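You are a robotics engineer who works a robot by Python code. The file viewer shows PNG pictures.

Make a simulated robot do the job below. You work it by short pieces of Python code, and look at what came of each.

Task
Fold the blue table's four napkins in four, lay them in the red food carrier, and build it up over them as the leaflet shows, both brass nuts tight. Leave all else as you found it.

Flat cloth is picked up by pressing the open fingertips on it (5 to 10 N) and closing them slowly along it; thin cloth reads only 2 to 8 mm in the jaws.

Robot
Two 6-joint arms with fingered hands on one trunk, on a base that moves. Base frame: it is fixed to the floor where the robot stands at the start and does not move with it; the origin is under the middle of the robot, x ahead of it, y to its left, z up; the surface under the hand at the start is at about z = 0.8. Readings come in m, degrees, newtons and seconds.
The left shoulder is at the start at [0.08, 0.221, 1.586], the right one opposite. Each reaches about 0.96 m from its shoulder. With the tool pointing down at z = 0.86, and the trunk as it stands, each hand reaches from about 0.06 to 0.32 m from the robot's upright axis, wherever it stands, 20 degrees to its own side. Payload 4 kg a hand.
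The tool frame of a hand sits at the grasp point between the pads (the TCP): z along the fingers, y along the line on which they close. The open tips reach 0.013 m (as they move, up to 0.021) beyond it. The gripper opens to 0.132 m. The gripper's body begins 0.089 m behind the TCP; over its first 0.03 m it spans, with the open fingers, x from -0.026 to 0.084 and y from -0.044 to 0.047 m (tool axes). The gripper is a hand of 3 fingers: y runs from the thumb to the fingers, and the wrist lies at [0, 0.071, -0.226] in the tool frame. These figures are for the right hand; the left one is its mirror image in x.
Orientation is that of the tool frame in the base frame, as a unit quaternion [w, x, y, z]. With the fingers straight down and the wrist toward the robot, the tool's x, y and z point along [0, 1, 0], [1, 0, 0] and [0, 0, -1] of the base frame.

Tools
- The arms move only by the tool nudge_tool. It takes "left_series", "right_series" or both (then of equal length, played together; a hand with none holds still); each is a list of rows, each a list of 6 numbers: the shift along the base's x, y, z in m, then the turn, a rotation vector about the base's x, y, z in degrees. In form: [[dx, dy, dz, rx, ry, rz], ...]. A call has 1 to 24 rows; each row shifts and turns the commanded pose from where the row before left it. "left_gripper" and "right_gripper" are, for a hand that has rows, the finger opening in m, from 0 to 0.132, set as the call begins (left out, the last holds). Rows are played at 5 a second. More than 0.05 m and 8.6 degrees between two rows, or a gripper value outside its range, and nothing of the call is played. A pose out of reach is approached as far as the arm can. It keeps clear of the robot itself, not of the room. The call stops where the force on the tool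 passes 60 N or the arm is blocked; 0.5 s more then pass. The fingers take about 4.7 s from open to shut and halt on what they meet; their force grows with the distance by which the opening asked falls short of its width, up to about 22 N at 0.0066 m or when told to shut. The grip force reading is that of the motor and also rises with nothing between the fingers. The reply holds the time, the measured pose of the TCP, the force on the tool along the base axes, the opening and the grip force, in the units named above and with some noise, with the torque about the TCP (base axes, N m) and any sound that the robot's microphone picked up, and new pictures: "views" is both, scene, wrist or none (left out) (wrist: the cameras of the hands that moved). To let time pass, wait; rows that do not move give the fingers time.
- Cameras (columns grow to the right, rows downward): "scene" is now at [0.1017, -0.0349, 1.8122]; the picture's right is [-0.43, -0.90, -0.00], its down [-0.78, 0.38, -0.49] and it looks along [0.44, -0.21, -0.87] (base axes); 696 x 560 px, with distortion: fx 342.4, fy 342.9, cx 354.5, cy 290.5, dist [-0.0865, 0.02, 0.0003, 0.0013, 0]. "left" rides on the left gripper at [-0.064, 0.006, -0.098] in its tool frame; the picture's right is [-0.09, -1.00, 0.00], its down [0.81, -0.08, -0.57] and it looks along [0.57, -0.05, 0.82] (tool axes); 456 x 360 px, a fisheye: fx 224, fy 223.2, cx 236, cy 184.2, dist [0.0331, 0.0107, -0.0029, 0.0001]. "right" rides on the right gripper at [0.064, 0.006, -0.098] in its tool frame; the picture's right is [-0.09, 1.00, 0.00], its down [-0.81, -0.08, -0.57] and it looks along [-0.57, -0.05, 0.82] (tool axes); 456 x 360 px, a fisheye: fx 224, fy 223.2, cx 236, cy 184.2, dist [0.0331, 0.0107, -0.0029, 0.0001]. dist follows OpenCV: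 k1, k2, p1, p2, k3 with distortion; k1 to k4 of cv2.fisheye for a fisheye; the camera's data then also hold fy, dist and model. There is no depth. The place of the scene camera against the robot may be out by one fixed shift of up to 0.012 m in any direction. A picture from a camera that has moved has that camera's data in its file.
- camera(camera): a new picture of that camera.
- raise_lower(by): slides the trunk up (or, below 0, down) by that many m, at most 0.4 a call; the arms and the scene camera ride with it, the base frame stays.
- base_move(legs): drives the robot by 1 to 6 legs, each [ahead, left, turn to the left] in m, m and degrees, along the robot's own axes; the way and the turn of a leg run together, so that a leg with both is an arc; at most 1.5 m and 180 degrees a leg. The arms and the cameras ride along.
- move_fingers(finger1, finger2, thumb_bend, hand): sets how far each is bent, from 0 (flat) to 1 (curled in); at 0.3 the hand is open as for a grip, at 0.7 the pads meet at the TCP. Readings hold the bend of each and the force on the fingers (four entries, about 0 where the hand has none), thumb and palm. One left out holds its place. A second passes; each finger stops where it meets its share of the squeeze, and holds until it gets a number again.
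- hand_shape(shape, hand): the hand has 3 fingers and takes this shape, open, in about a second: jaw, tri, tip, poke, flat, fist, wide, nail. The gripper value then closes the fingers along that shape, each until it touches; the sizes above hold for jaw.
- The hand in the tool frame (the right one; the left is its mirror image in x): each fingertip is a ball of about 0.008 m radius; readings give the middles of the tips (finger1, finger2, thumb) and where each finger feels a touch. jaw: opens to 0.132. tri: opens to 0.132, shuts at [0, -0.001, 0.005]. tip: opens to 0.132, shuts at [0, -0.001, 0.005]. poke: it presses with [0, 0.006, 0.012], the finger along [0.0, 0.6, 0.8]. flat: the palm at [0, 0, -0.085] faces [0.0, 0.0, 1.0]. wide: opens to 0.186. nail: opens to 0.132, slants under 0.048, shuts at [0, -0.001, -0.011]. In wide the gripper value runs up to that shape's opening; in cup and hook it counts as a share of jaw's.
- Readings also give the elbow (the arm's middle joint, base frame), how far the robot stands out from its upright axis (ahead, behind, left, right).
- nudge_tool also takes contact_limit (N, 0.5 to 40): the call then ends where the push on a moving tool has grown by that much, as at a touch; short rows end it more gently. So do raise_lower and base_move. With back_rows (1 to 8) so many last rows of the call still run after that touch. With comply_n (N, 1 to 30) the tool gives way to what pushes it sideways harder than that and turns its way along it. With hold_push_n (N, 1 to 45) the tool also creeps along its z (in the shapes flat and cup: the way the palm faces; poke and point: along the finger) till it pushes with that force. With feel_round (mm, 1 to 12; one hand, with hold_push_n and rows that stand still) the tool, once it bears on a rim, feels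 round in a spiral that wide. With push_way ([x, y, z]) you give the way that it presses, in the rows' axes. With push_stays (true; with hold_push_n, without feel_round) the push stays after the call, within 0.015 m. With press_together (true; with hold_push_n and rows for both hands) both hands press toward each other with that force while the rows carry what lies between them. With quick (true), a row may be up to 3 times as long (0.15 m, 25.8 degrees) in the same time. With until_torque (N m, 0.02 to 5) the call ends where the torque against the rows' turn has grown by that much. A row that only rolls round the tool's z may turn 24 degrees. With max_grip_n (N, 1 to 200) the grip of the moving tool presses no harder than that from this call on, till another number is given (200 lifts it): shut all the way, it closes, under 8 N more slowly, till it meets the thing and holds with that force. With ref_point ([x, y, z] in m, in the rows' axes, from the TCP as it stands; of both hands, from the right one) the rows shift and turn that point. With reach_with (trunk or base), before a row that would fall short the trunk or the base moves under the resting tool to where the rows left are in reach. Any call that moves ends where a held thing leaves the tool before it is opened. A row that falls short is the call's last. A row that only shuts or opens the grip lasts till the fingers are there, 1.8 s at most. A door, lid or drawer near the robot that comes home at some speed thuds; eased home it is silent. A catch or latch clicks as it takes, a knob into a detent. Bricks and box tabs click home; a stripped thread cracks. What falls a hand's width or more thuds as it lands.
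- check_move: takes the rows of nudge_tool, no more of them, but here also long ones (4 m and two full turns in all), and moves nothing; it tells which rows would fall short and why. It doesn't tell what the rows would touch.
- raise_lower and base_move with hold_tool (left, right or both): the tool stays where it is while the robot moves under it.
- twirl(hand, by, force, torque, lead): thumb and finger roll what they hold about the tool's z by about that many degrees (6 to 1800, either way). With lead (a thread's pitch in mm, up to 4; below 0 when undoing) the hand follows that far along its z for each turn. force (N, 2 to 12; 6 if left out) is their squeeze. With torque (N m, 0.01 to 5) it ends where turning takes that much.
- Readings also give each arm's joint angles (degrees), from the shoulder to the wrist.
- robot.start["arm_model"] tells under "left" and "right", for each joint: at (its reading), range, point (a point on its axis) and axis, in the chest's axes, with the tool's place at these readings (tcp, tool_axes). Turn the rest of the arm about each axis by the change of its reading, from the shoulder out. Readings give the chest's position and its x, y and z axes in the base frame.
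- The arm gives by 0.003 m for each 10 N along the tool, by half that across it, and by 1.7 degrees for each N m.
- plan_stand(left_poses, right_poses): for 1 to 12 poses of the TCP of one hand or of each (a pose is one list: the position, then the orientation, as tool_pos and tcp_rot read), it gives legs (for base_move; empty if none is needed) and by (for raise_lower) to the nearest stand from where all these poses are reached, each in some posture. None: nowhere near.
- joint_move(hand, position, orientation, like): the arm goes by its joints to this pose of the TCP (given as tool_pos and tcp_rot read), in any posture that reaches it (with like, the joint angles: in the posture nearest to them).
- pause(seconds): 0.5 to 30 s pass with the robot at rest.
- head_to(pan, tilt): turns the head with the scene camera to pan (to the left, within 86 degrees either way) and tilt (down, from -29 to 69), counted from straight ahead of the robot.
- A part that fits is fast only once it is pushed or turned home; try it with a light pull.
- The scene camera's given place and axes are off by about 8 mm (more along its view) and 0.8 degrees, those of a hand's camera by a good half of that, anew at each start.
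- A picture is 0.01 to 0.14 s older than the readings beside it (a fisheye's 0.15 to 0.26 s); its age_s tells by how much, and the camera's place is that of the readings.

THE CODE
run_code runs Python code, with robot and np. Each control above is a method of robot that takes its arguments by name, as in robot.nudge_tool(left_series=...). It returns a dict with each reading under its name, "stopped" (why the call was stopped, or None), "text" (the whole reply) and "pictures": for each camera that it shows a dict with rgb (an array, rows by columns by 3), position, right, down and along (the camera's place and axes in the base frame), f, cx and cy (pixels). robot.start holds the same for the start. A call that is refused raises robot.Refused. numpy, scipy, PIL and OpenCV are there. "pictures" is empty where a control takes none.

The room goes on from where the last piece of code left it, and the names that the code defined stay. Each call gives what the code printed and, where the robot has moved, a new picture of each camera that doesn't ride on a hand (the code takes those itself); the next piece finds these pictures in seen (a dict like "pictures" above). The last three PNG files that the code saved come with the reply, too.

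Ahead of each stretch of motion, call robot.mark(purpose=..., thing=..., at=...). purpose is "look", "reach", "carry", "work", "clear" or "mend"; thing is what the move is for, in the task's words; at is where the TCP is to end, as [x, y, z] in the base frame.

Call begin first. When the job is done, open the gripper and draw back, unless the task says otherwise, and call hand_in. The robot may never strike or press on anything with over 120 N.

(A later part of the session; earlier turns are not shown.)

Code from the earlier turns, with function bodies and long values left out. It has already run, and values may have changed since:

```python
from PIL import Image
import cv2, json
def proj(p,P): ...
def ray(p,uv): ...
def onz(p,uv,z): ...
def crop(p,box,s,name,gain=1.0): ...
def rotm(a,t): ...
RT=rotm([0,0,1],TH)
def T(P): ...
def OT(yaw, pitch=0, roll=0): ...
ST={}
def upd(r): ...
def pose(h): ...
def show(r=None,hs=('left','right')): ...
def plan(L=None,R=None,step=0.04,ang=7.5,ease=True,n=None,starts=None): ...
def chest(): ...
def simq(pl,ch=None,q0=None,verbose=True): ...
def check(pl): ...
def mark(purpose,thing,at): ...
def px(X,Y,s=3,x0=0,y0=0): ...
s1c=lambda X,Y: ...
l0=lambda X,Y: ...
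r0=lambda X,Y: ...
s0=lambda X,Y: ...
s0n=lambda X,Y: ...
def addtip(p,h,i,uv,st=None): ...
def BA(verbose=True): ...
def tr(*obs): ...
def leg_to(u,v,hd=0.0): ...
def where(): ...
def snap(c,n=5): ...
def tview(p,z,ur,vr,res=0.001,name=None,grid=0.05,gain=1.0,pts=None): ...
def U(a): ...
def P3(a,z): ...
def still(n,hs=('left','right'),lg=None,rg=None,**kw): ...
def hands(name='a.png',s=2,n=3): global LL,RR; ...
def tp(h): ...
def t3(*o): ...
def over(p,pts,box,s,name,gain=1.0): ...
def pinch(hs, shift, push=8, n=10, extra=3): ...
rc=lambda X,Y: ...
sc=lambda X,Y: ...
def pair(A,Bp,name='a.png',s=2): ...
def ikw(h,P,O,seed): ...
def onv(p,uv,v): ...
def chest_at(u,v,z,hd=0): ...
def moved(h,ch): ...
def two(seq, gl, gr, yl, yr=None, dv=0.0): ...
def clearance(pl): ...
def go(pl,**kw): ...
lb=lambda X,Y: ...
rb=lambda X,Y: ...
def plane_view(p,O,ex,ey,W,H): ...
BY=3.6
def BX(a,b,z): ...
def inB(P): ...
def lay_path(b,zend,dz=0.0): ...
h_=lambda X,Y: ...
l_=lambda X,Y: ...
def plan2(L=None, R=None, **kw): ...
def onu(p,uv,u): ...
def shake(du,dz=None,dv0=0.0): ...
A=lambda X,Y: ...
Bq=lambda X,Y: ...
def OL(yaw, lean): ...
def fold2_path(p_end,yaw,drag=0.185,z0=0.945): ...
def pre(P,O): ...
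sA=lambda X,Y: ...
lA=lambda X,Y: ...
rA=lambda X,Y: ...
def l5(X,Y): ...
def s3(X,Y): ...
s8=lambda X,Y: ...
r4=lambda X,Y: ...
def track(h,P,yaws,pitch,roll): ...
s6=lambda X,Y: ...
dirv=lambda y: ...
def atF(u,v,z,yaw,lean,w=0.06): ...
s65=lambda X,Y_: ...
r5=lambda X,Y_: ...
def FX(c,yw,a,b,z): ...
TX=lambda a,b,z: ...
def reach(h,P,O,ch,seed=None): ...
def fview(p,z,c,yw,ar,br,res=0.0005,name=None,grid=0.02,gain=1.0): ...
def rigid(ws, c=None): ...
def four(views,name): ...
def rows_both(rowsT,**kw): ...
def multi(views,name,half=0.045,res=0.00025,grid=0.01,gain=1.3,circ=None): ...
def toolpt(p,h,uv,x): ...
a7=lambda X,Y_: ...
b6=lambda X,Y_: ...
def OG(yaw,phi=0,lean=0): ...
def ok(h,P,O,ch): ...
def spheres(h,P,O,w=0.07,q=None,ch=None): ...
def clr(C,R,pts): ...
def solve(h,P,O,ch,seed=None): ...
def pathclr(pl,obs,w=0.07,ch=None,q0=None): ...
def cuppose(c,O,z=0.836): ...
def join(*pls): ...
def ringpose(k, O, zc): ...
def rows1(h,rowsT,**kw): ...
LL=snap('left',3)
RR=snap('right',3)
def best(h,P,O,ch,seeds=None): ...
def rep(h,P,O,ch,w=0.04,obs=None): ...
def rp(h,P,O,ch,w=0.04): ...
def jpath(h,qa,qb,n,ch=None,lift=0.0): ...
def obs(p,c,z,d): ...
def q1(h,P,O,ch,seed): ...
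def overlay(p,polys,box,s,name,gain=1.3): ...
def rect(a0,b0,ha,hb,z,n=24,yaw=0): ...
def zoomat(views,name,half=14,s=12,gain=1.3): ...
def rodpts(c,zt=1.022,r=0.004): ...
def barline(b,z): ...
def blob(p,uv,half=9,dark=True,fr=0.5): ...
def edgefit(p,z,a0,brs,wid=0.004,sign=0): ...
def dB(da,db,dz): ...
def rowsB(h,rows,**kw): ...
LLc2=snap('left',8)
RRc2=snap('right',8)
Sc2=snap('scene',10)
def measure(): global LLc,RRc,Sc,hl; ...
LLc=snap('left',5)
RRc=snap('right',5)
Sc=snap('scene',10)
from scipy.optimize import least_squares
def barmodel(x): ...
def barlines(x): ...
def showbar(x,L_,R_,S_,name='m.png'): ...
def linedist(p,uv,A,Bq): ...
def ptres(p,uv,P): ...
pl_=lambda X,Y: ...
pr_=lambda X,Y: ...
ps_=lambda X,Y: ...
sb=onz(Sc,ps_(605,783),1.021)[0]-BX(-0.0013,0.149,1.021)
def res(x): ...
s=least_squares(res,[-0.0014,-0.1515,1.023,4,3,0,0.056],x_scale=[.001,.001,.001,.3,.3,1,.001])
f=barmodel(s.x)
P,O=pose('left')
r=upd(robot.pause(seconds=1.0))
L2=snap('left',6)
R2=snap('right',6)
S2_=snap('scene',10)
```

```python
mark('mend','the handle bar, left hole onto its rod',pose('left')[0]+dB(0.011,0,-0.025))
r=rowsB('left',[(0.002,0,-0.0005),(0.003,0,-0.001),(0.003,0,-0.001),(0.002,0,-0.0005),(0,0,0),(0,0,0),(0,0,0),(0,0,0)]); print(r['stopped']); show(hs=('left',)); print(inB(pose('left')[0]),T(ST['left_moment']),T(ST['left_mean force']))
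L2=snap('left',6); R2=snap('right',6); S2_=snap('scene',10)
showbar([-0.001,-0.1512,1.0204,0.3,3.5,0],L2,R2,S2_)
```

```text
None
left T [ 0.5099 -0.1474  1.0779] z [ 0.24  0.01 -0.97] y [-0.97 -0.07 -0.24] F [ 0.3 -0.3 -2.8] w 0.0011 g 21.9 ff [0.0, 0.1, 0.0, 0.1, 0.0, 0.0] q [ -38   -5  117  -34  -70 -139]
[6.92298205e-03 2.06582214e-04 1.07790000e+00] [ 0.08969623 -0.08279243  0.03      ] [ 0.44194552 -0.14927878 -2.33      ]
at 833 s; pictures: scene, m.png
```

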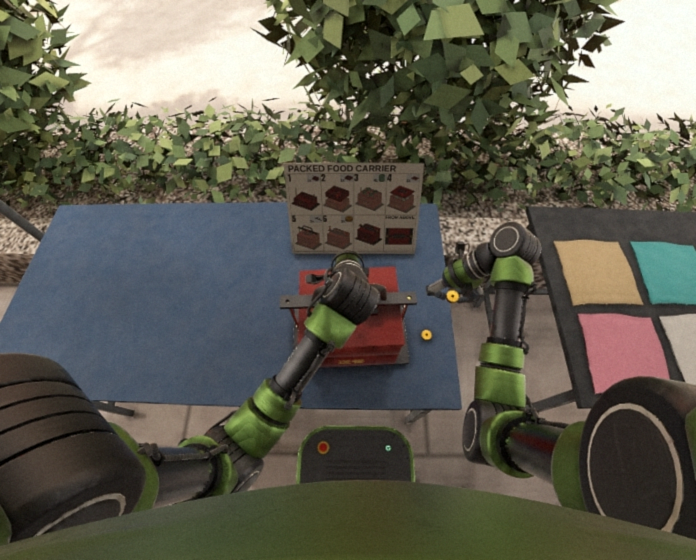

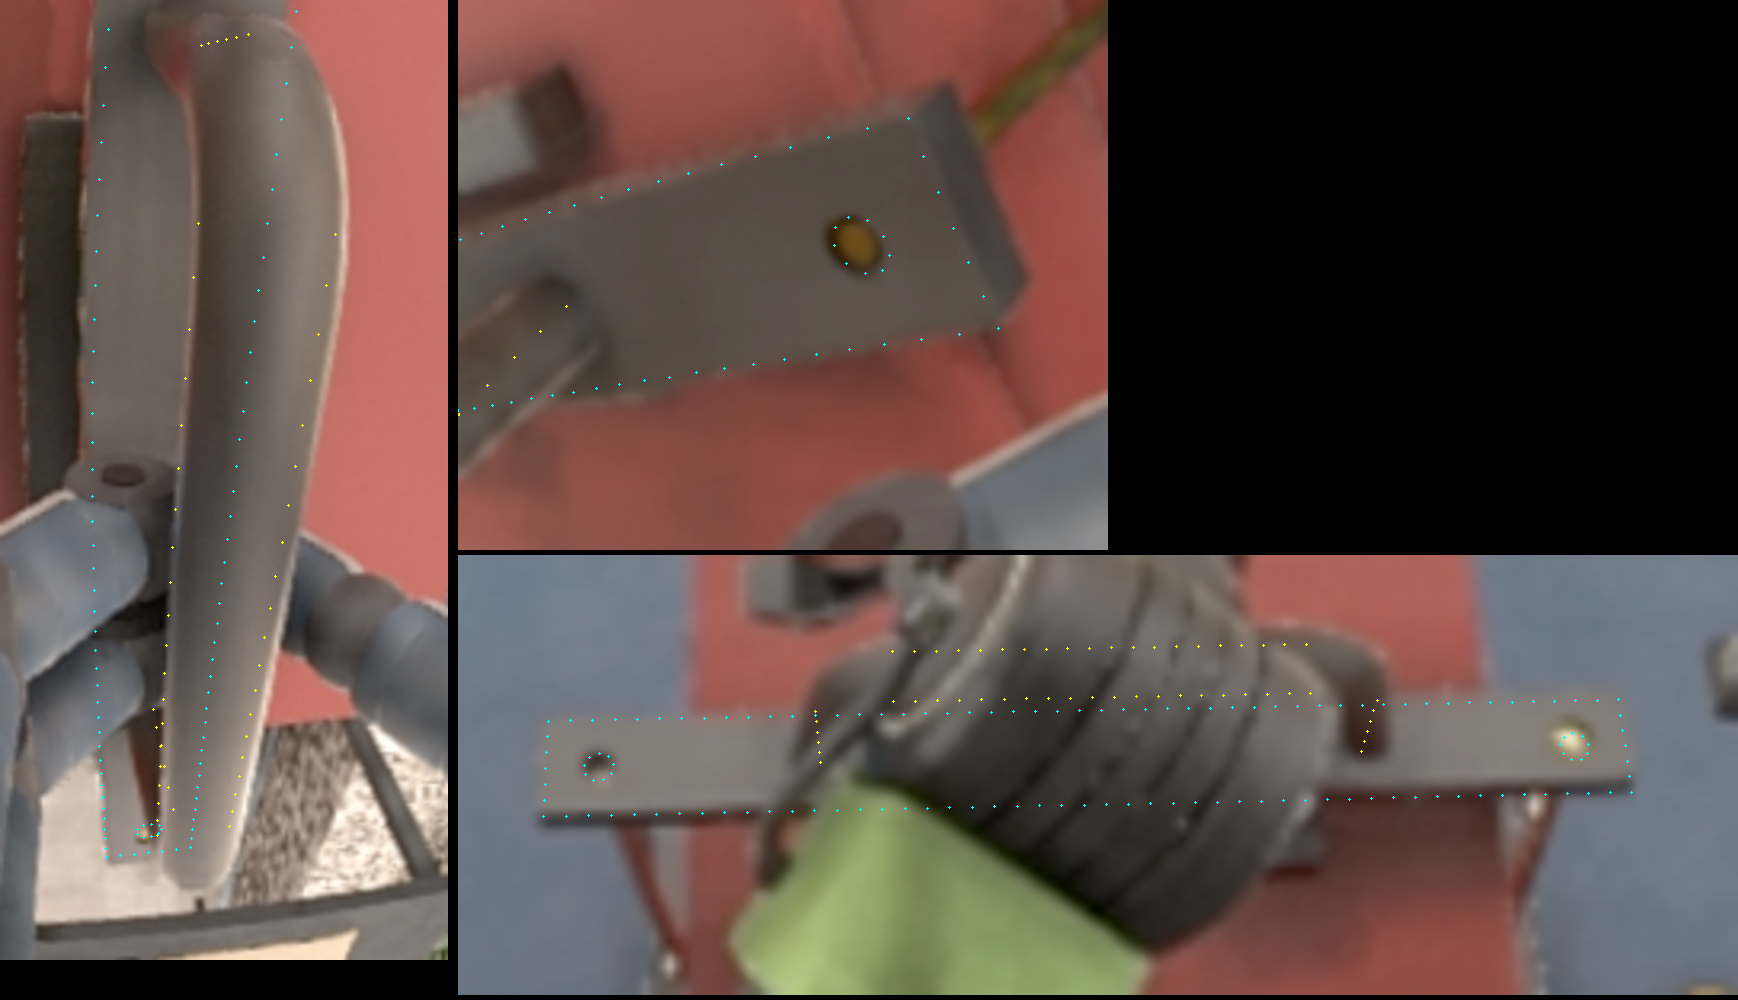

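```python
def edgepts(p,P0s,dirv,wid=0.003,along=None):
    out=[]
    for P0 in P0s:
        t=np.arange(-wid,wid,0.0001); prof=0
        for db in np.linspace(-0.003,0.003,7):
            uv=proj(p,P0+t[:,None]*dirv+db*along).astype(np.float32)
            prof=prof+cv2.remap(p['rgb'].astype(np.float32),uv[None,:,0],uv[None,:,1],cv2.INTER_CUBIC)[0]
        g=np.convolve(np.linalg.norm(np.gradient(prof,axis=0),axis=1),np.ones(7)/7,'same'); out.append(proj(p,P0+t[np.argmax(g)]*dirv)[0])
    return out
def fitbar(L_,R_,S_,x0,rh=0.008,wb=0.016,usehole=True):
    x=np.array(x0,float); f=barmodel(x); ea=f([(1,0,0)])[0]-f([(0,0,0)])[0]; eb=f([(0,1,0)])[0]-f([(0,0,0)])[0]
    E=[(L_,uv,-wb) for uv in edgepts(L_,f([(-0.017,b,0) for b in(0.095,0.085,-0.11,-0.13,-0.15)]),ea,0.003,eb)]
    E+=[(L_,uv,wb) for uv in edgepts(L_,f([(0.015,b,0) for b in(0.1,)]),ea,0.003,eb)]
    E+=[(R_,uv,-wb) for uv in edgepts(R_,f([(-0.016,b,0) for b in(-0.12,-0.135,-0.15)]),ea,0.003,eb)]
    Hh=edgepts(L_,f([(-0.009,b,0.056) for b in(0.05,0.03,0.01,-0.02,-0.04)]),ea,0.003,eb)+edgepts(L_,f([(0.009,b,0.056) for b in(0.05,0.03,0.01,-0.02,-0.04)]),ea,0.003,eb)
    hs=blob(S_,proj(S_,f([(0,0.15,0)])[0]+sb)[0],4)
    def res(x):
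        f=barmodel(x); o=[linedist(p,uv,*f([(a,-0.1,0),(a,0.1,0)])) for p,uv,a in E]
        o+=[abs(linedist(L_,uv,*f([(0,-0.1,0.056),(0,0.1,0.056)])))-rh for uv in Hh]
        if usehole: o+=list(ptres(S_,hs,f([(0,0.15,0)])[0]+sb))
        o+=[(x[0]-x0[0])*2,(x[1]-x0[1])*2,(x[2]-x0[2])]
        return np.array(o)*1000
    s=least_squares(res,x,x_scale=[.001,.001,.001,.3,.3,1]); f=barmodel(s.x); P,O=pose('left')
    print(s.x.round(4),s.fun.round(1)); print('left hole',inB(f([(0,0.15,0)]))[0].round(4),'handle in tool',((f([(0,0,0.056)])[0]-P)@O).round(4),'scene px',hs.round(2))
    return s.x
print('sb',T(sb))
print('reference (known, level, z 1.0326):'); fitbar(LLc2,RRc2,Sc2,[0.0018,-0.1537,1.0326,0.2,0,0])
print('now'); xb=fitbar(L2,R2,S2_,[-0.0018,-0.1515,1.0215,0.5,4,0])
for z in (1.031,1.035,1.04,1.045): print(z,inB(onz(S2_,blob(S2_,ps_(598,763),4),z)[0]-sb).round(4))
```

```text
sb [0.00182119 0.00060709 0.        ]
reference (known, level, z 1.0326):
[ 0.0016 -0.1536  1.0317  0.4488  0.5712  0.9884] [ 0.2  0.2  0.7  0.7  0.5 -0.1 -0.7 -0.5 -0.2 -0.3 -0.5 -0.4 -0.6  0.2
  0.1 -0.7 -0.7 -0.8  0.7 -0.2 -0.5 -0.2 -0.3  0.3 -0.9]
left hole [-7.0000e-04  1.4640e-01  1.0347e+00] handle in tool [ 0.0043  0.0046 -0.0127] scene px [287.82 300.41]
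now
[-1.4000e-03 -1.5160e-01  1.0204e+00  1.2997e+00  5.4006e+00 -2.5182e+00] [ 1.1 -1.6 -0.4  0.2  0.3  1.9 -0.9 -0.5 -0.9 -0.6 -0.7  0.3  0.4  0.6
 -0.6 -0.4  0.3  0.3  0.4 -0.8  0.5 -0.4  0.7 -0.1 -1.1]
left hole [-0.0082  0.147   1.0486] handle in tool [ 0.0076  0.006  -0.0141] scene px [286.84 300.33]
1.031 [0.0015 0.1502 1.031 ]
1.035 [-5.000e-04  1.494e-01  1.035e+00]
1.04 [-0.0029  0.1484  1.04  ]
1.045 [-0.0053  0.1474  1.045 ]
at 833 s; pictures: none, as the robot has not moved
```

```python
r=rowsB('left',[(0.0012,0,-0.002),(0.0012,0,-0.002),(0,0,-0.002),(0,0,0),(0,0,0),(0,0,0),(0,0,0),(0,0,0)]); print(r['stopped']); show(hs=('left',)); print(inB(pose('left')[0]),T(ST['left_moment']),T(ST['left_mean force']))
L2=snap('left',6); R2=snap('right',6); S2_=snap('scene',10)
xb=fitbar(L2,R2,S2_,[-0.0016,-0.1515,1.021,0.3,3,-1]); xb=fitbar(L2,R2,S2_,[-0.0016,-0.1515,1.021,*xb[3:]])
showbar(xb,L2,R2,S2_)
```

```text
None
left T [ 0.512  -0.1477  1.072 ] z [ 0.24  0.01 -0.97] y [-0.97 -0.07 -0.24] F [ 0.7 -0.1 -2.1] w 0.0011 g 21.8 ff [0.0, 0.0, 0.0, 0.1, 0.0, 0.0] q [ -38   -5  116  -35  -69 -139]
[ 9.02097848e-03 -2.81691255e-04  1.07200000e+00] [0.05223182 0.04209319 0.05      ] [ 0.69421524  0.00807428 -2.21      ]
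[-1.3000e-03 -1.5160e-01  1.0202e+00  8.7980e-01  3.8103e+00 -2.8539e+00] [ 1.8 -2.4 -0.1 -0.9  0.6  2.2 -0.7 -0.3 -0.5 -1.  -0.9  0.3  0.5  0.7
 -0.5 -0.4  0.3  0.2  0.1 -1.   0.8 -0.4  0.6 -0.3 -0.8]
left hole [-0.0059  0.1477  1.0401] handle in tool [ 0.0053  0.0063 -0.0158] scene px [287.34 300.95]
[-1.2000e-03 -1.5170e-01  1.0199e+00  1.3275e+00  4.5888e+00 -3.4085e+00] [ 2.4 -3.  -0.4 -0.9  0.8  2.8 -1.  -0.5 -0.4 -1.4 -0.5 -0.1  0.3  0.6
 -0.6 -0.5  0.   0.1 -0.1 -1.3  1.2 -0.5  0.7 -0.4 -1.1]
left hole [-0.0082  0.1472  1.0439] handle in tool [ 0.0063  0.0064 -0.0176] scene px [287.34 300.95]
at 835 s; pictures: scene, m.png
```

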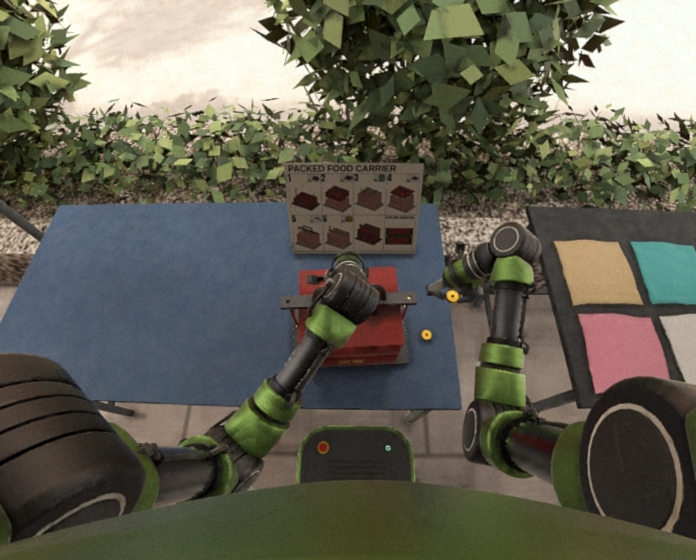

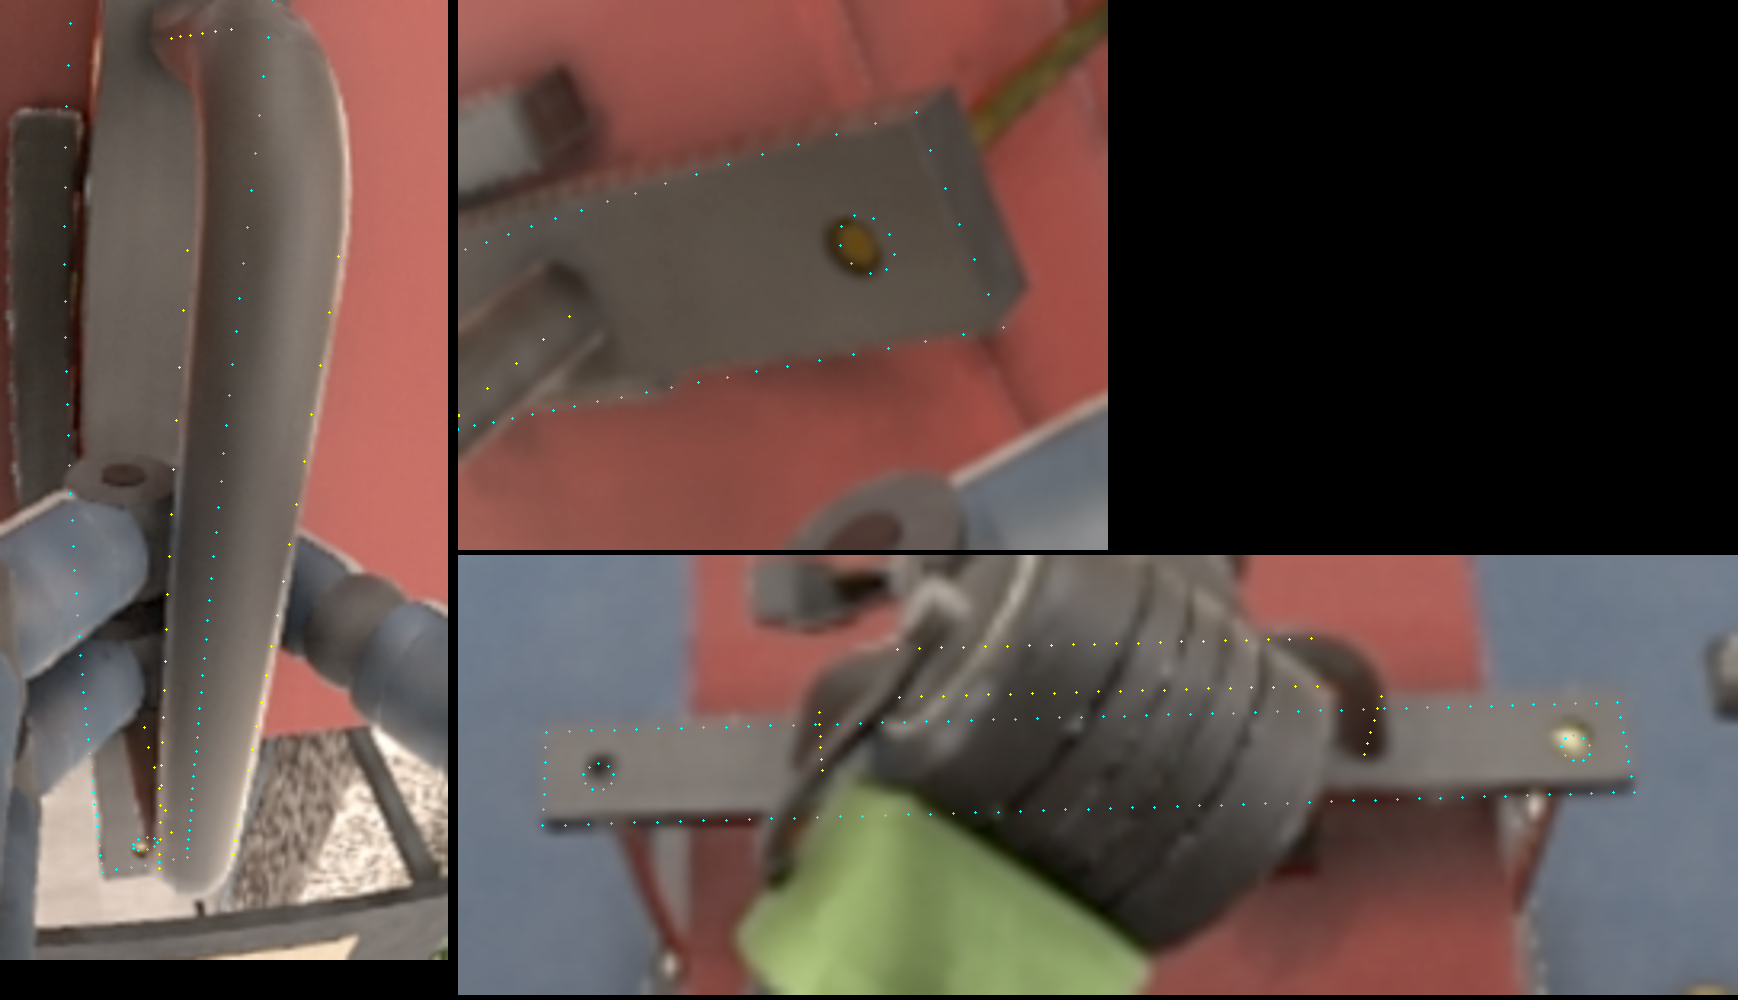

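```python
def fit2(L_,R_,S_,front,back,rfront,rback,x0):
    hs=blob(S_,proj(S_,barmodel(x0)([(0,0.15,0)])[0]+sb)[0],4)
    f=barmodel(x0); ea=f([(1,0,0)])[0]-f([(0,0,0)])[0]; eb=f([(0,1,0)])[0]-f([(0,0,0)])[0]
    Hh=edgepts(L_,f([(-0.009,b,0.056) for b in(0.05,0.03,0.01,-0.02,-0.04)]),ea,0.003,eb)+edgepts(L_,f([(0.009,b,0.056) for b in(0.05,0.03,0.01,-0.02,-0.04)]),ea,0.003,eb)
    def res(x):
        f=barmodel(x); o=[]
        for p,cv,pts,a in((L_,pl_,front,-0.016),(L_,pl_,back,0.016),(R_,pr_,rfront,-0.016),(R_,pr_,rback,0.016)):
            o+=[linedist(p,cv(*uv),*f([(a,-0.1,0),(a,0.1,0)])) for uv in pts]
        o+=[abs(linedist(L_,uv,*f([(0,-0.1,0.056),(0,0.1,0.056)])))-0.0083 for uv in Hh]
        o+=list(ptres(S_,hs,f([(0,0.15,0)])[0]+sb)); o+=[(x[0]-x0[0])*2,(x[1]-x0[1])*2,(x[2]-x0[2])]
        return np.array(o)*1000
    s=least_squares(res,x0,x_scale=[.001,.001,.001,.3,.3,1]); f=barmodel(s.x); P,O=pose('left')
    print(s.x.round(4),s.fun.round(1)); print('left hole',inB(f([(0,0.15,0)]))[0].round(4),'handle in tool',((f([(0,0,0.056)])[0]-P)@O).round(4),'scene px',hs.round(2)); return s.x
xb=fit2(L2,R2,S2_,[(101,30),(97,100),(90,170),(86,300),(82,440),(96,770),(104,875)],[],[(720,372),(990,335)],[],[-0.0016,-0.1515,1.0212,-0.2,2.8,-1])
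showbar(xb,L2,R2,S2_)
crop(S2_,(272,288,304,314),30,'m2.png',1.5)
```

```text
[-1.3000e-03 -1.5150e-01  1.0211e+00  6.4500e-02  2.3860e+00 -1.4967e+00] [-0.1 -0.3  0.2  0.1  0.5 -0.4 -0.8  0.1 -0.3 -0.6 -0.7  0.3  0.2  0.2
 -0.7 -0.6  0.2  0.3  0.2 -0.1 -0.1 -0.1  0.6  0.1 -0.1]
left hole [-0.0017  0.1483  1.0336] handle in tool [ 0.0036  0.0061 -0.0131] scene px [287.34 300.95]
at 835 s; pictures: m.png, m2.png
```

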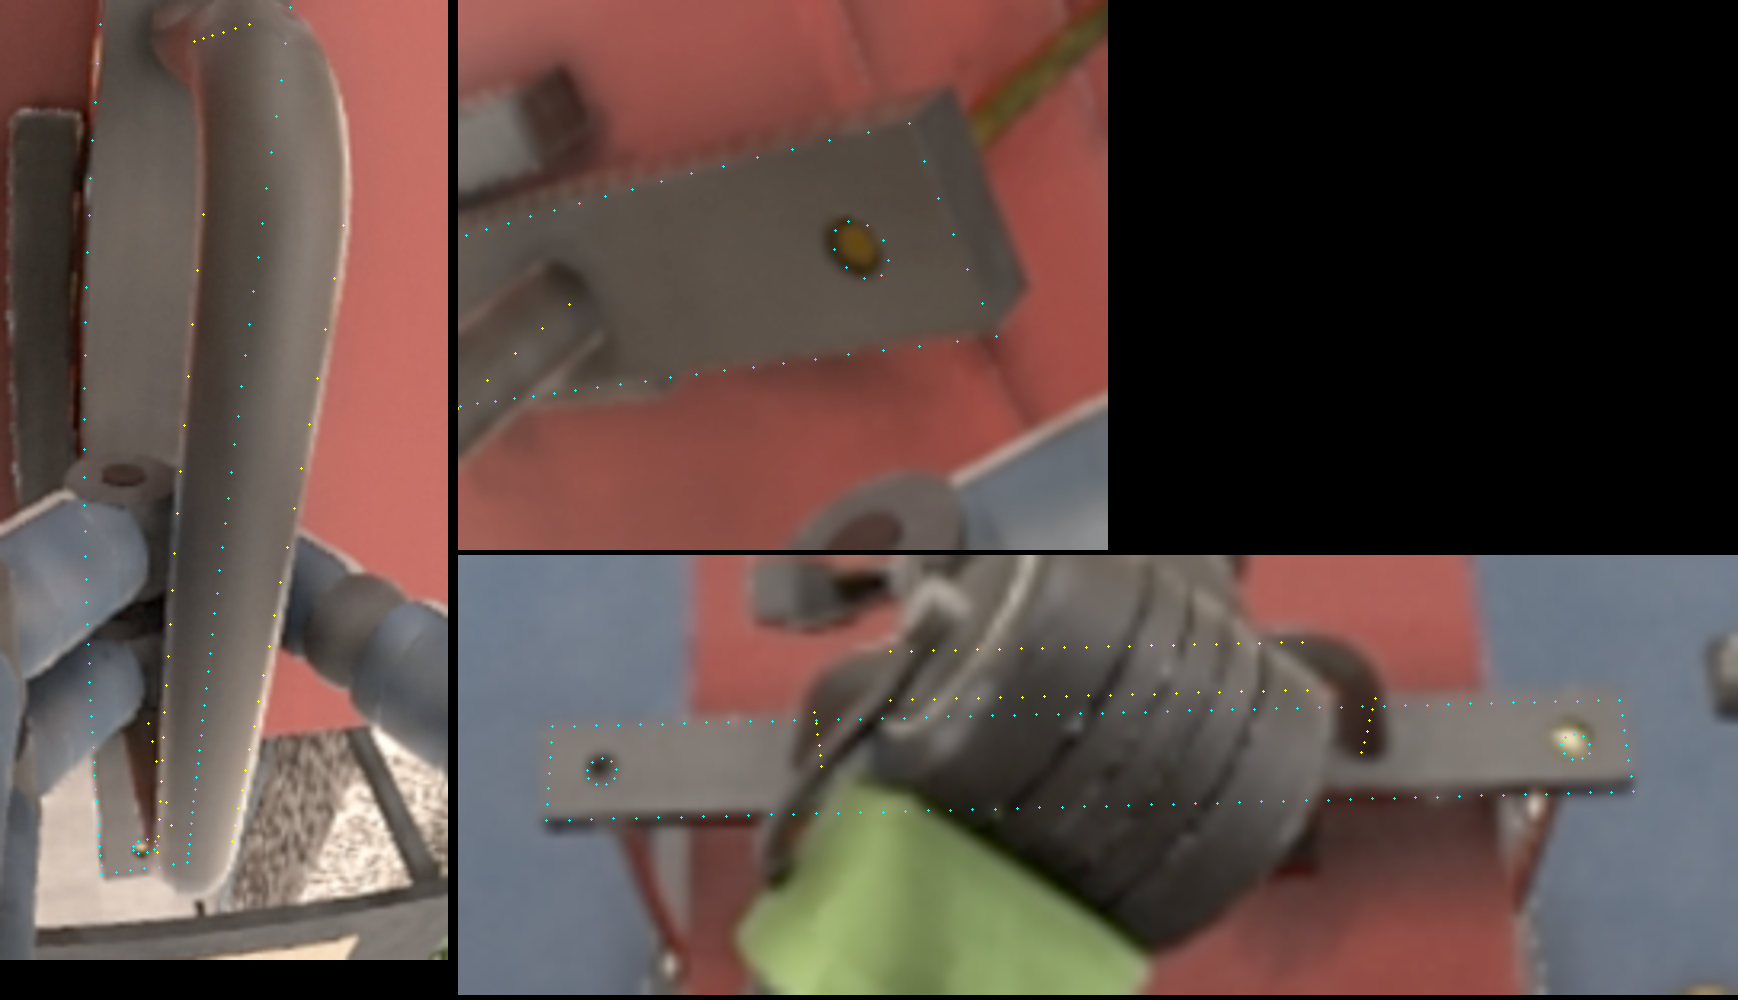

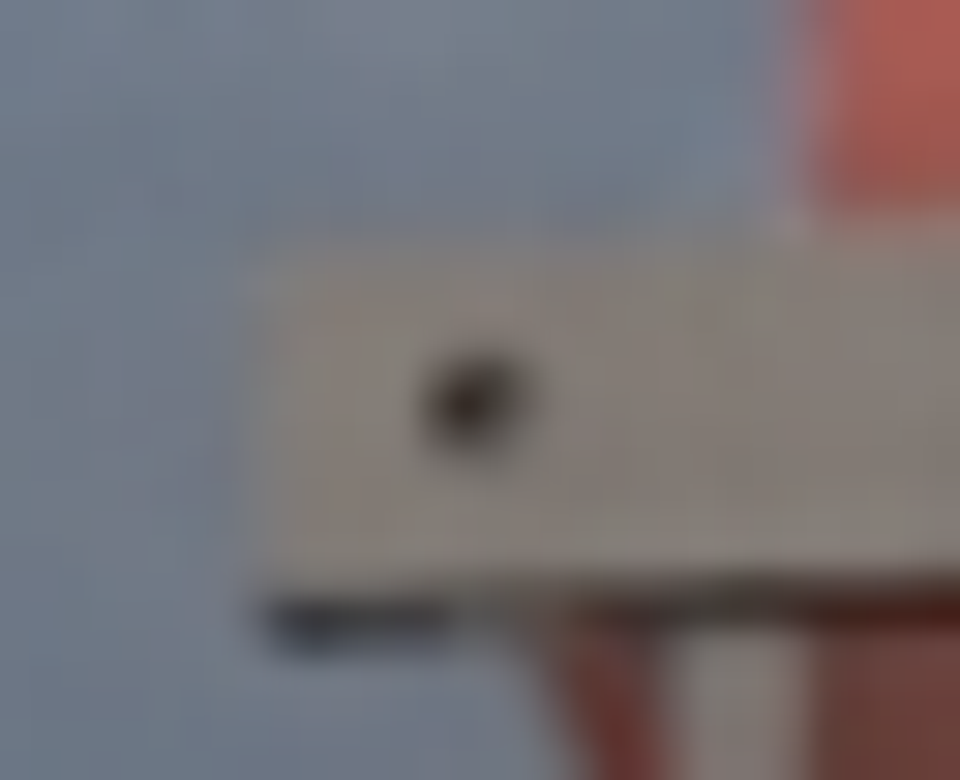

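```python
r=rowsB('left',[(0,0,-0.001),(0,0,-0.001),(0,0,-0.001),(0,0,-0.0015),(0,0,-0.0015),(0,0,0),(0,0,0),(0,0,0),(0,0,0)]); print(r['stopped']); show(hs=('left',)); print(inB(pose('left')[0]),T(ST['left_moment']),T(ST['left_mean force']))
L2=snap('left',6); R2=snap('right',6); S2_=snap('scene',10)
showbar([-0.0013,-0.1515,1.0211,0,0,-1],L2,R2,S2_)
```

```text
None
left T [ 0.5121 -0.1478  1.0655] z [ 0.24  0.01 -0.97] y [-0.97 -0.07 -0.24] F [ 1.4 -0.3 -2.2] w 0.0011 g 21.8 ff [0.0, 0.0, 0.1, 0.1, 0.0, 0.0] q [ -38   -5  115  -35  -68 -138]
[ 9.13495395e-03 -3.65414561e-04  1.06550000e+00] [0.03305909 0.13002729 0.05      ] [ 1.05263198 -0.41529015 -2.23      ]
at 837 s; pictures: scene, m.png
```

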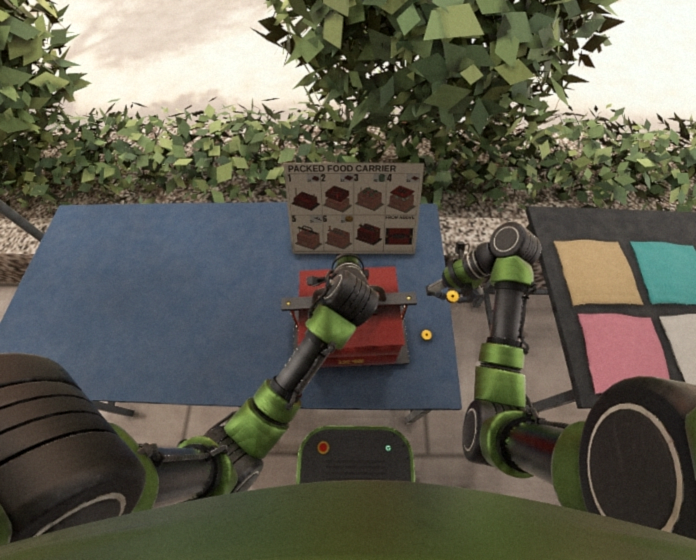

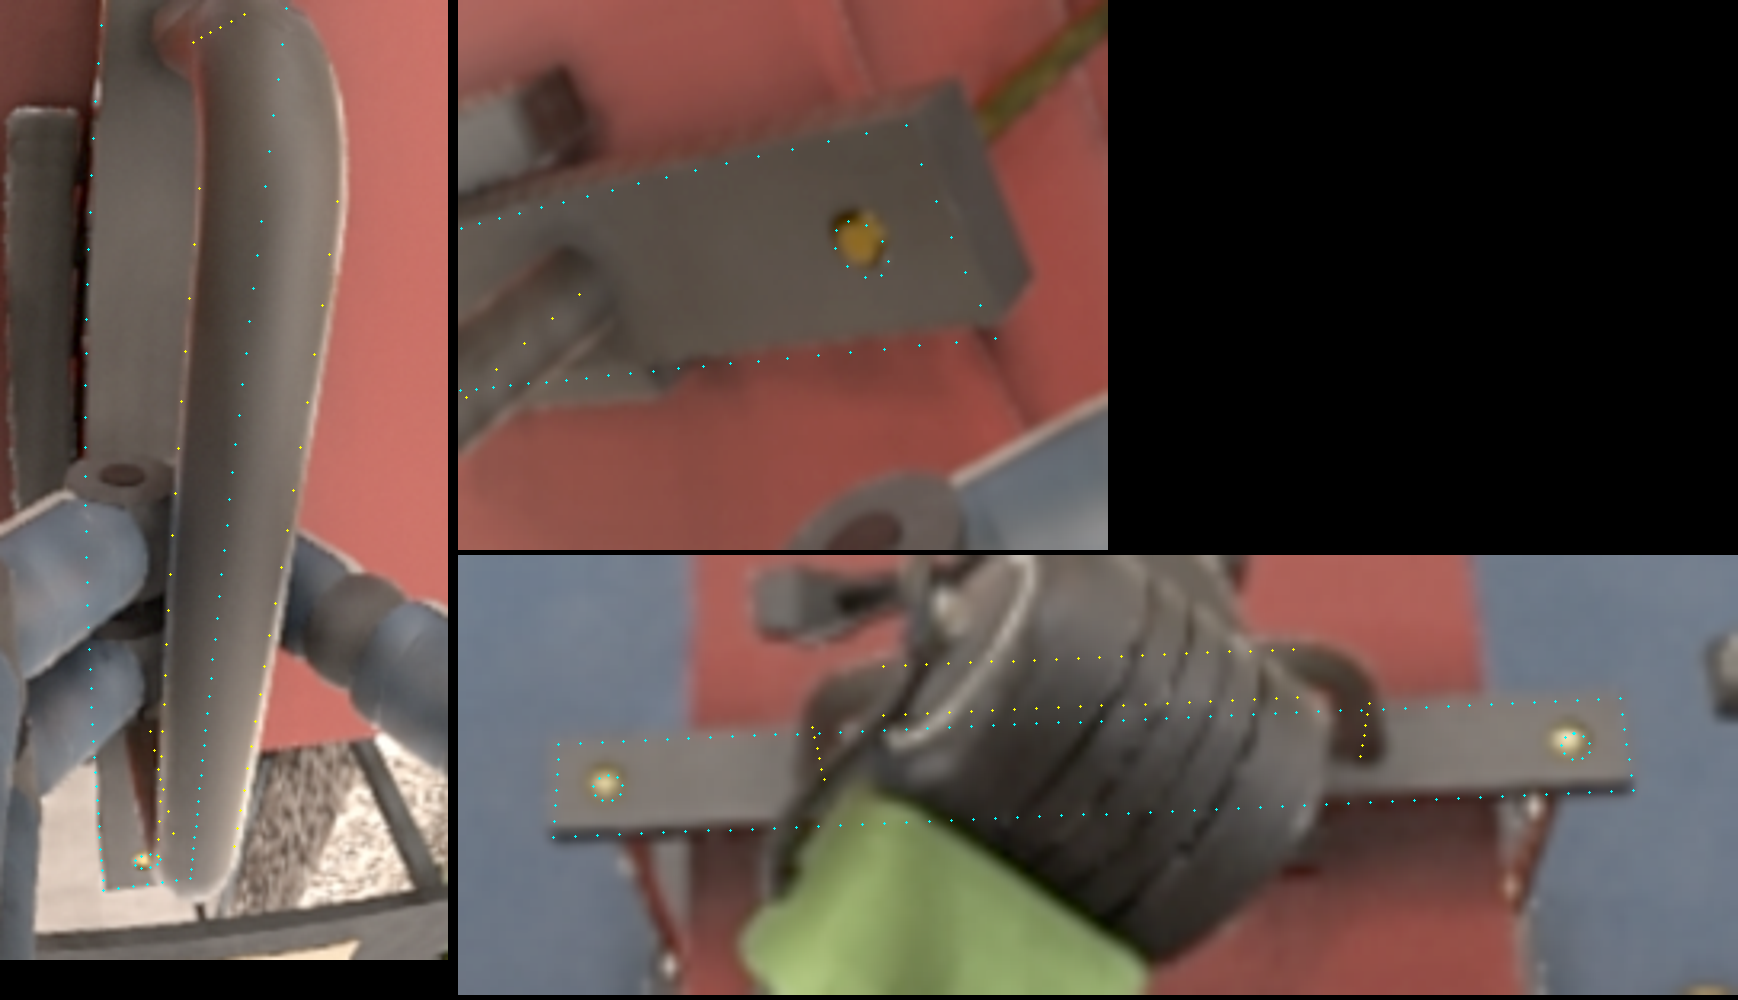

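```python
mark('carry','the handle bar, down the rods onto the lid',pose('left')[0]-[0,0,0.023])
r=rowsB('left',[(0,0,-0.002),(0,0,-0.004),(0,0,-0.004),(0,0,-0.004),(0,0,-0.004),(0,0,-0.003),(0,0,-0.002),(0,0,0),(0,0,0),(0,0,0)]); print(r['stopped']); show(hs=('left',)); print(inB(pose('left')[0]),T(ST['left_moment']),T(ST['left_mean force']))
L2=snap('left',6); R2=snap('right',6); S2_=snap('scene',10)
showbar([-0.0013,-0.1515,1.002,0,0,0],L2,R2,S2_)
```

```text
stopped in row 8 (left hand): the held thing left the tool; the commanded pose is now the measured one
left T [ 0.5125 -0.1478  1.0425] z [ 0.24  0.01 -0.97] y [-0.97 -0.07 -0.24] F [ 0.8 -0.7 -1.6] w 0.0008 g 21.8 ff [0.0, 0.0, 0.0, 0.0, 0.1, 0.0] q [ -38   -6  112  -36  -65 -136]
[ 9.44662820e-03 -4.18885704e-04  1.04250000e+00] [0.08029395 0.00727198 0.04      ] [ 1.05263198 -0.41529015 -2.23      ]
at 838 s; pictures: scene, m.png
```

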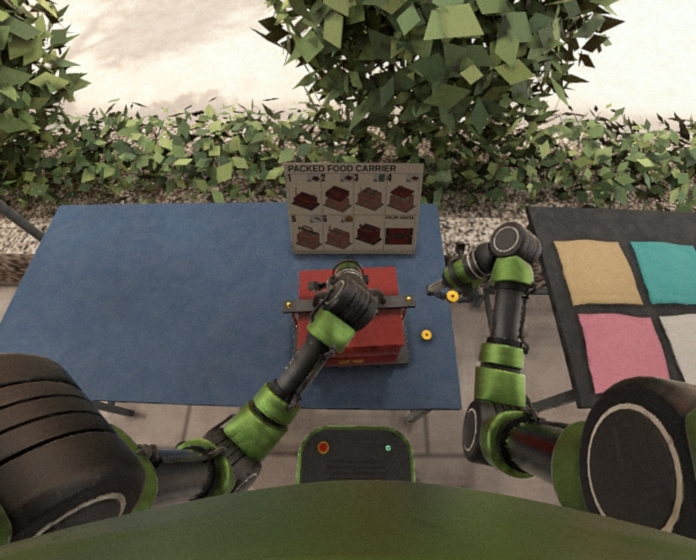

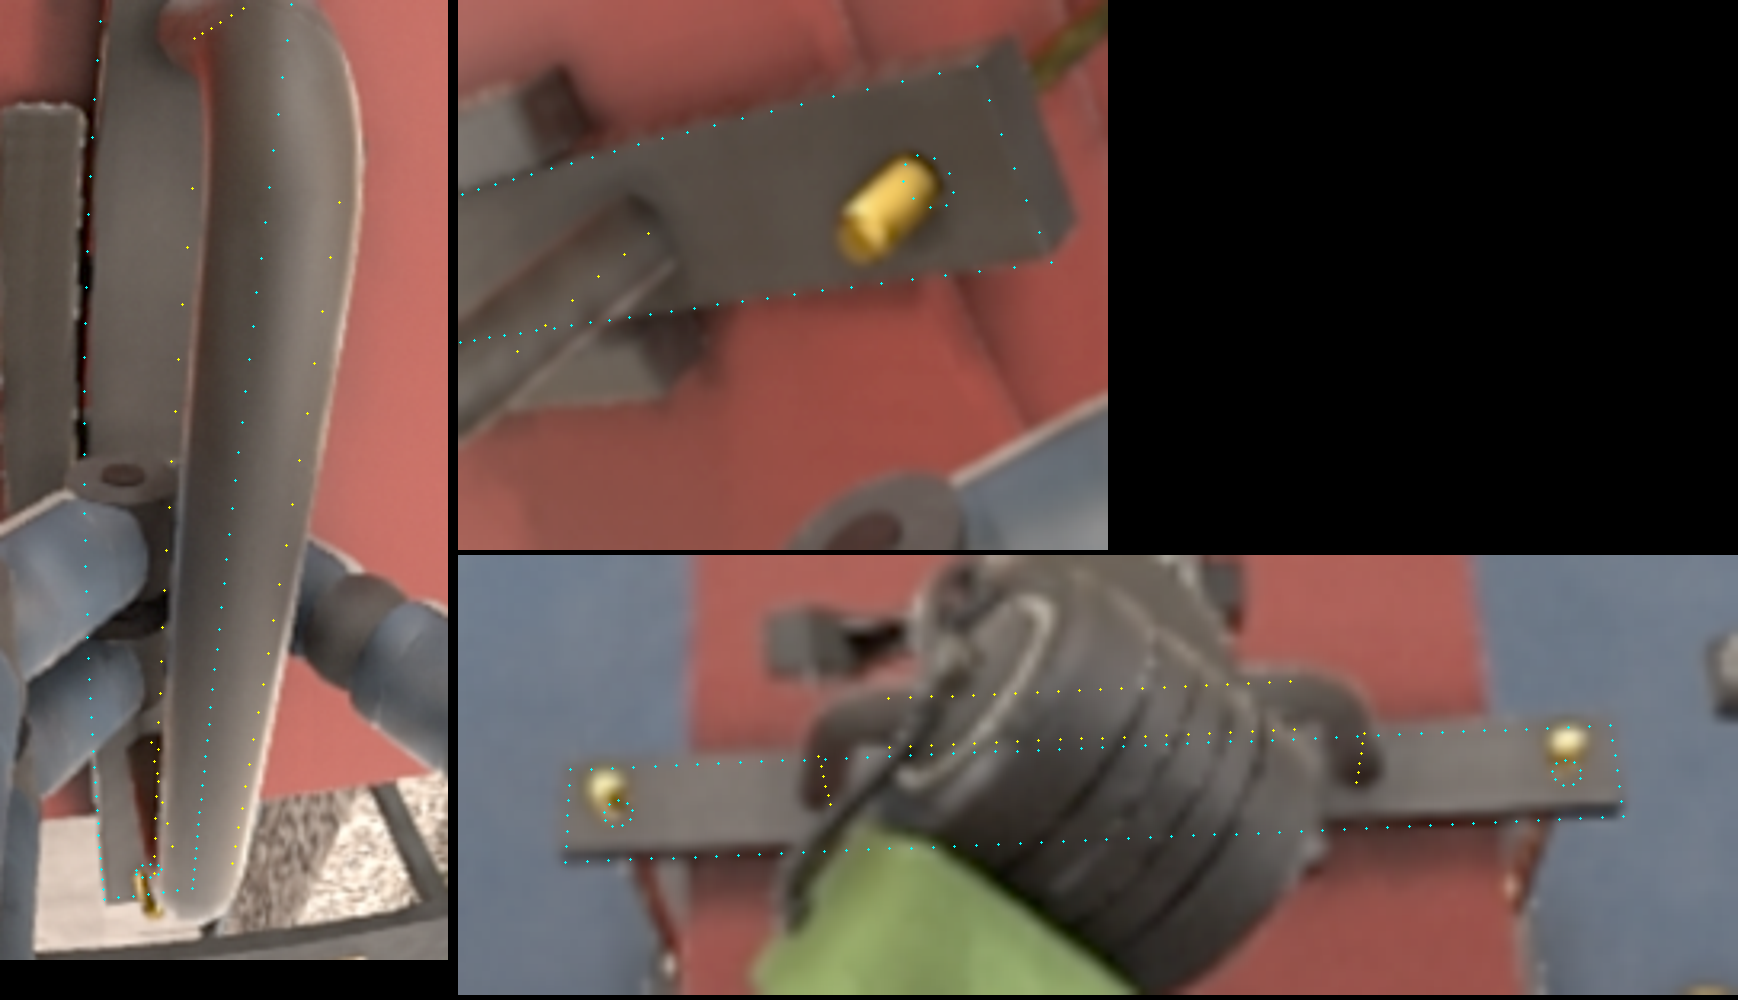

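```python
R2=snap('right',8)
nh=blob(R2,(232,192),9,fr=0.45); print('nut hole px',nh)
P,O=pose('right'); o=(R2['position']-P)@O; d=ray(R2,nh)[0]@O
for zt in(-0.0145,-0.0155,-0.0165): print(zt,(o+d*(zt-o[2])/d[2]).round(4))
nutT=o+d*(-0.0155-o[2])/d[2]
RODR=BX(-0.0008,-0.1515,1.0210)
ORo=OT(-90+BY)
PN=RODR+[0,0,0.005-0.0027]-ORo@np.array([nutT[0],nutT[1],0])
PL0,OL0=pose('left')
pl=plan(L=[(PL0+dB(-0.003,0,-0.010),OL0),(PL0+dB(-0.007,0,-0.018),OL0),(PL0+dB(-0.008,0,-0.023),OL0)],R=[(P+dB(0.004,0.04,0.006),ORo),(PN+[0,0,0.009],ORo),(PN,ORo)],step=0.018)
simq(pl); clearance(pl); check(pl)
HANDLE=np.array([T(BX(-0.0014,b-0.001,1.058)) for b in np.linspace(-0.055,0.055,12)]+[T(BX(-0.0014,s_*(0.055+0.028*np.sin(t))-0.001,1.03+0.028*np.cos(t))) for s_ in(-1,1) for t in np.linspace(0,np.pi/2,6)]+[T(BX(-0.0014,s_*0.083-0.001,z)) for s_ in(-1,1) for z in(1.005,1.015,1.025)])
for z in (1.025,1.0):
    C,R_=spheres('right',np.r_[PN[:2],z],ORo,0.035); print(z,'handle clearance',clr(C,R_,HANDLE)-0.008)
```

```text
nut hole px [234.90863392 192.32048173]
-0.0145 [-0.0008  0.004  -0.0145]
-0.0155 [-0.0001  0.0041 -0.0155]
-0.0165 [ 0.0007  0.0042 -0.0165]
left n 8 maxerr 0.0000 at 8 min [ -38   -7  109  -37  -65 -136] max [ -37   -5  111  -36  -63 -132] end [ -38   -7  109  -37  -63 -132]
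right n 8 maxerr 0.0001 at 8 min [  -3    3  103   41 -112   90] max [  12    3  105   42 -102  101] end [  -3    3  103   41 -102  100]
min axis distance between arms 0.147
every row is in reach
left fingertips at the last pose, as now bent (base frame): [[0.461, -0.24, 1.018], [0.458, -0.264, 1.017], [0.462, -0.253, 1.02]]
right fingertips at the last pose, as now bent (base frame): [[0.446, -0.418, 1.034], [0.422, -0.415, 1.034], [0.44, -0.378, 1.035]]
1.025 handle clearance 0.009169026802504705
1.0 handle clearance 0.0019534596526011045
at 838 s; pictures: scene
```

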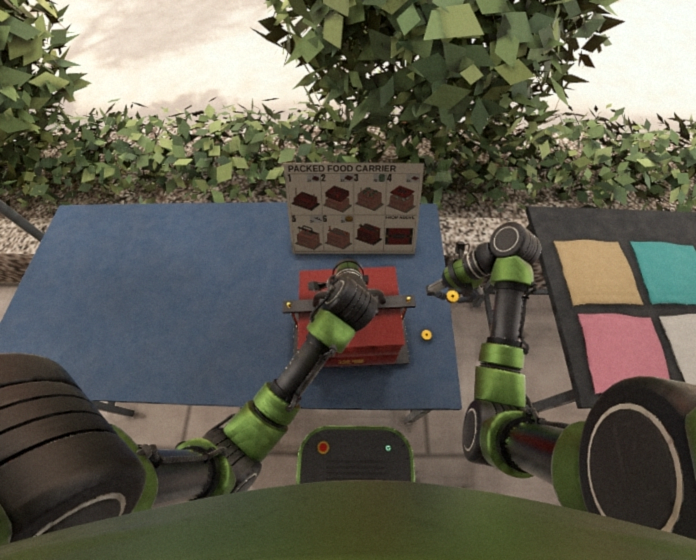

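```python
d=ray(R2,(231.6,192.4))[0]@O; nutT=o+d*(-0.0155-o[2])/d[2]; print(nutT.round(4))
print('thumb knuckle',toolpt(R2,'right',(80,228),0.009),'finger knuckle',toolpt(R2,'right',(380,186),0.021))
ON=OT(-118)
PN=RODR+[0,0,0.005-0.0027]-ON@np.array([0.0,nutT[1],0])
pl=plan(L=[(PL0+dB(-0.003,0,-0.010),OL0),(PL0+dB(-0.007,0,-0.018),OL0),(PL0+dB(-0.008,0,-0.023),OL0)],R=[(P+dB(0.004,0.045,0.006),OT(-104)),(PN+[0,0,0.009],ON),(PN,ON)],step=0.018)
cl=clearance(pl); assert cl>0.135
for z in (1.025,1.0):
    C,R_=spheres('right',np.r_[PN[:2],z],ON,0.035); print(z,'handle clearance',clr(C,R_,HANDLE)-0.008)
mark('carry','first brass nut, onto the right rod (left hand steadies the bar)',PN)
r=go(pl,tail=3); print(r['stopped']); show(); print(r.get("right joints allow a turn about the tool's z of"))
hands('h.png',n=8); RN4=RR; LN4=LL
```

```text
[ 0.      0.0025 -0.0155]
thumb knuckle [ 0.009  -0.0622 -0.046 ] finger knuckle [ 0.021   0.0567 -0.0467]
min axis distance between arms 0.149
1.025 handle clearance 0.02316566031372986
1.0 handle clearance 0.020645184827075377
left n 8 maxerr 0.0000 at 8 min [ -38   -7  109  -37  -65 -136] max [ -37   -5  111  -36  -63 -132] end [ -38   -7  109  -37  -63 -132]
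right n 8 maxerr 0.0001 at 8 min [  -5   -3  104   33 -112   90] max [ 12   3 110  42 -83 127] end [ -5  -3 109  33 -83 126]
None
left T [ 0.5045 -0.148   1.0205] z [ 0.24  0.01 -0.97] y [-0.97 -0.07 -0.24] F [ 0.9 -0.9  0. ] w 0.0 g 3.1 ff [0.1, 0.1, 0.0, 0.0, 0.0, 0.0] q [ -38   -7  109  -38  -63 -132]
right T [ 0.5123 -0.2969  1.0232] z [-0. -0. -1.] y [-0.47 -0.88  0.  ] F [ 0.4  0.4 -0.2] w 0.0227 g 6.2 ff [2.3, 2.4, 0.1, 0.0, 4.5, 0.1] q [ -5  -3 109  33 -83 126]
[40.0, -50.0]
at 845 s; pictures: scene, h.png
```

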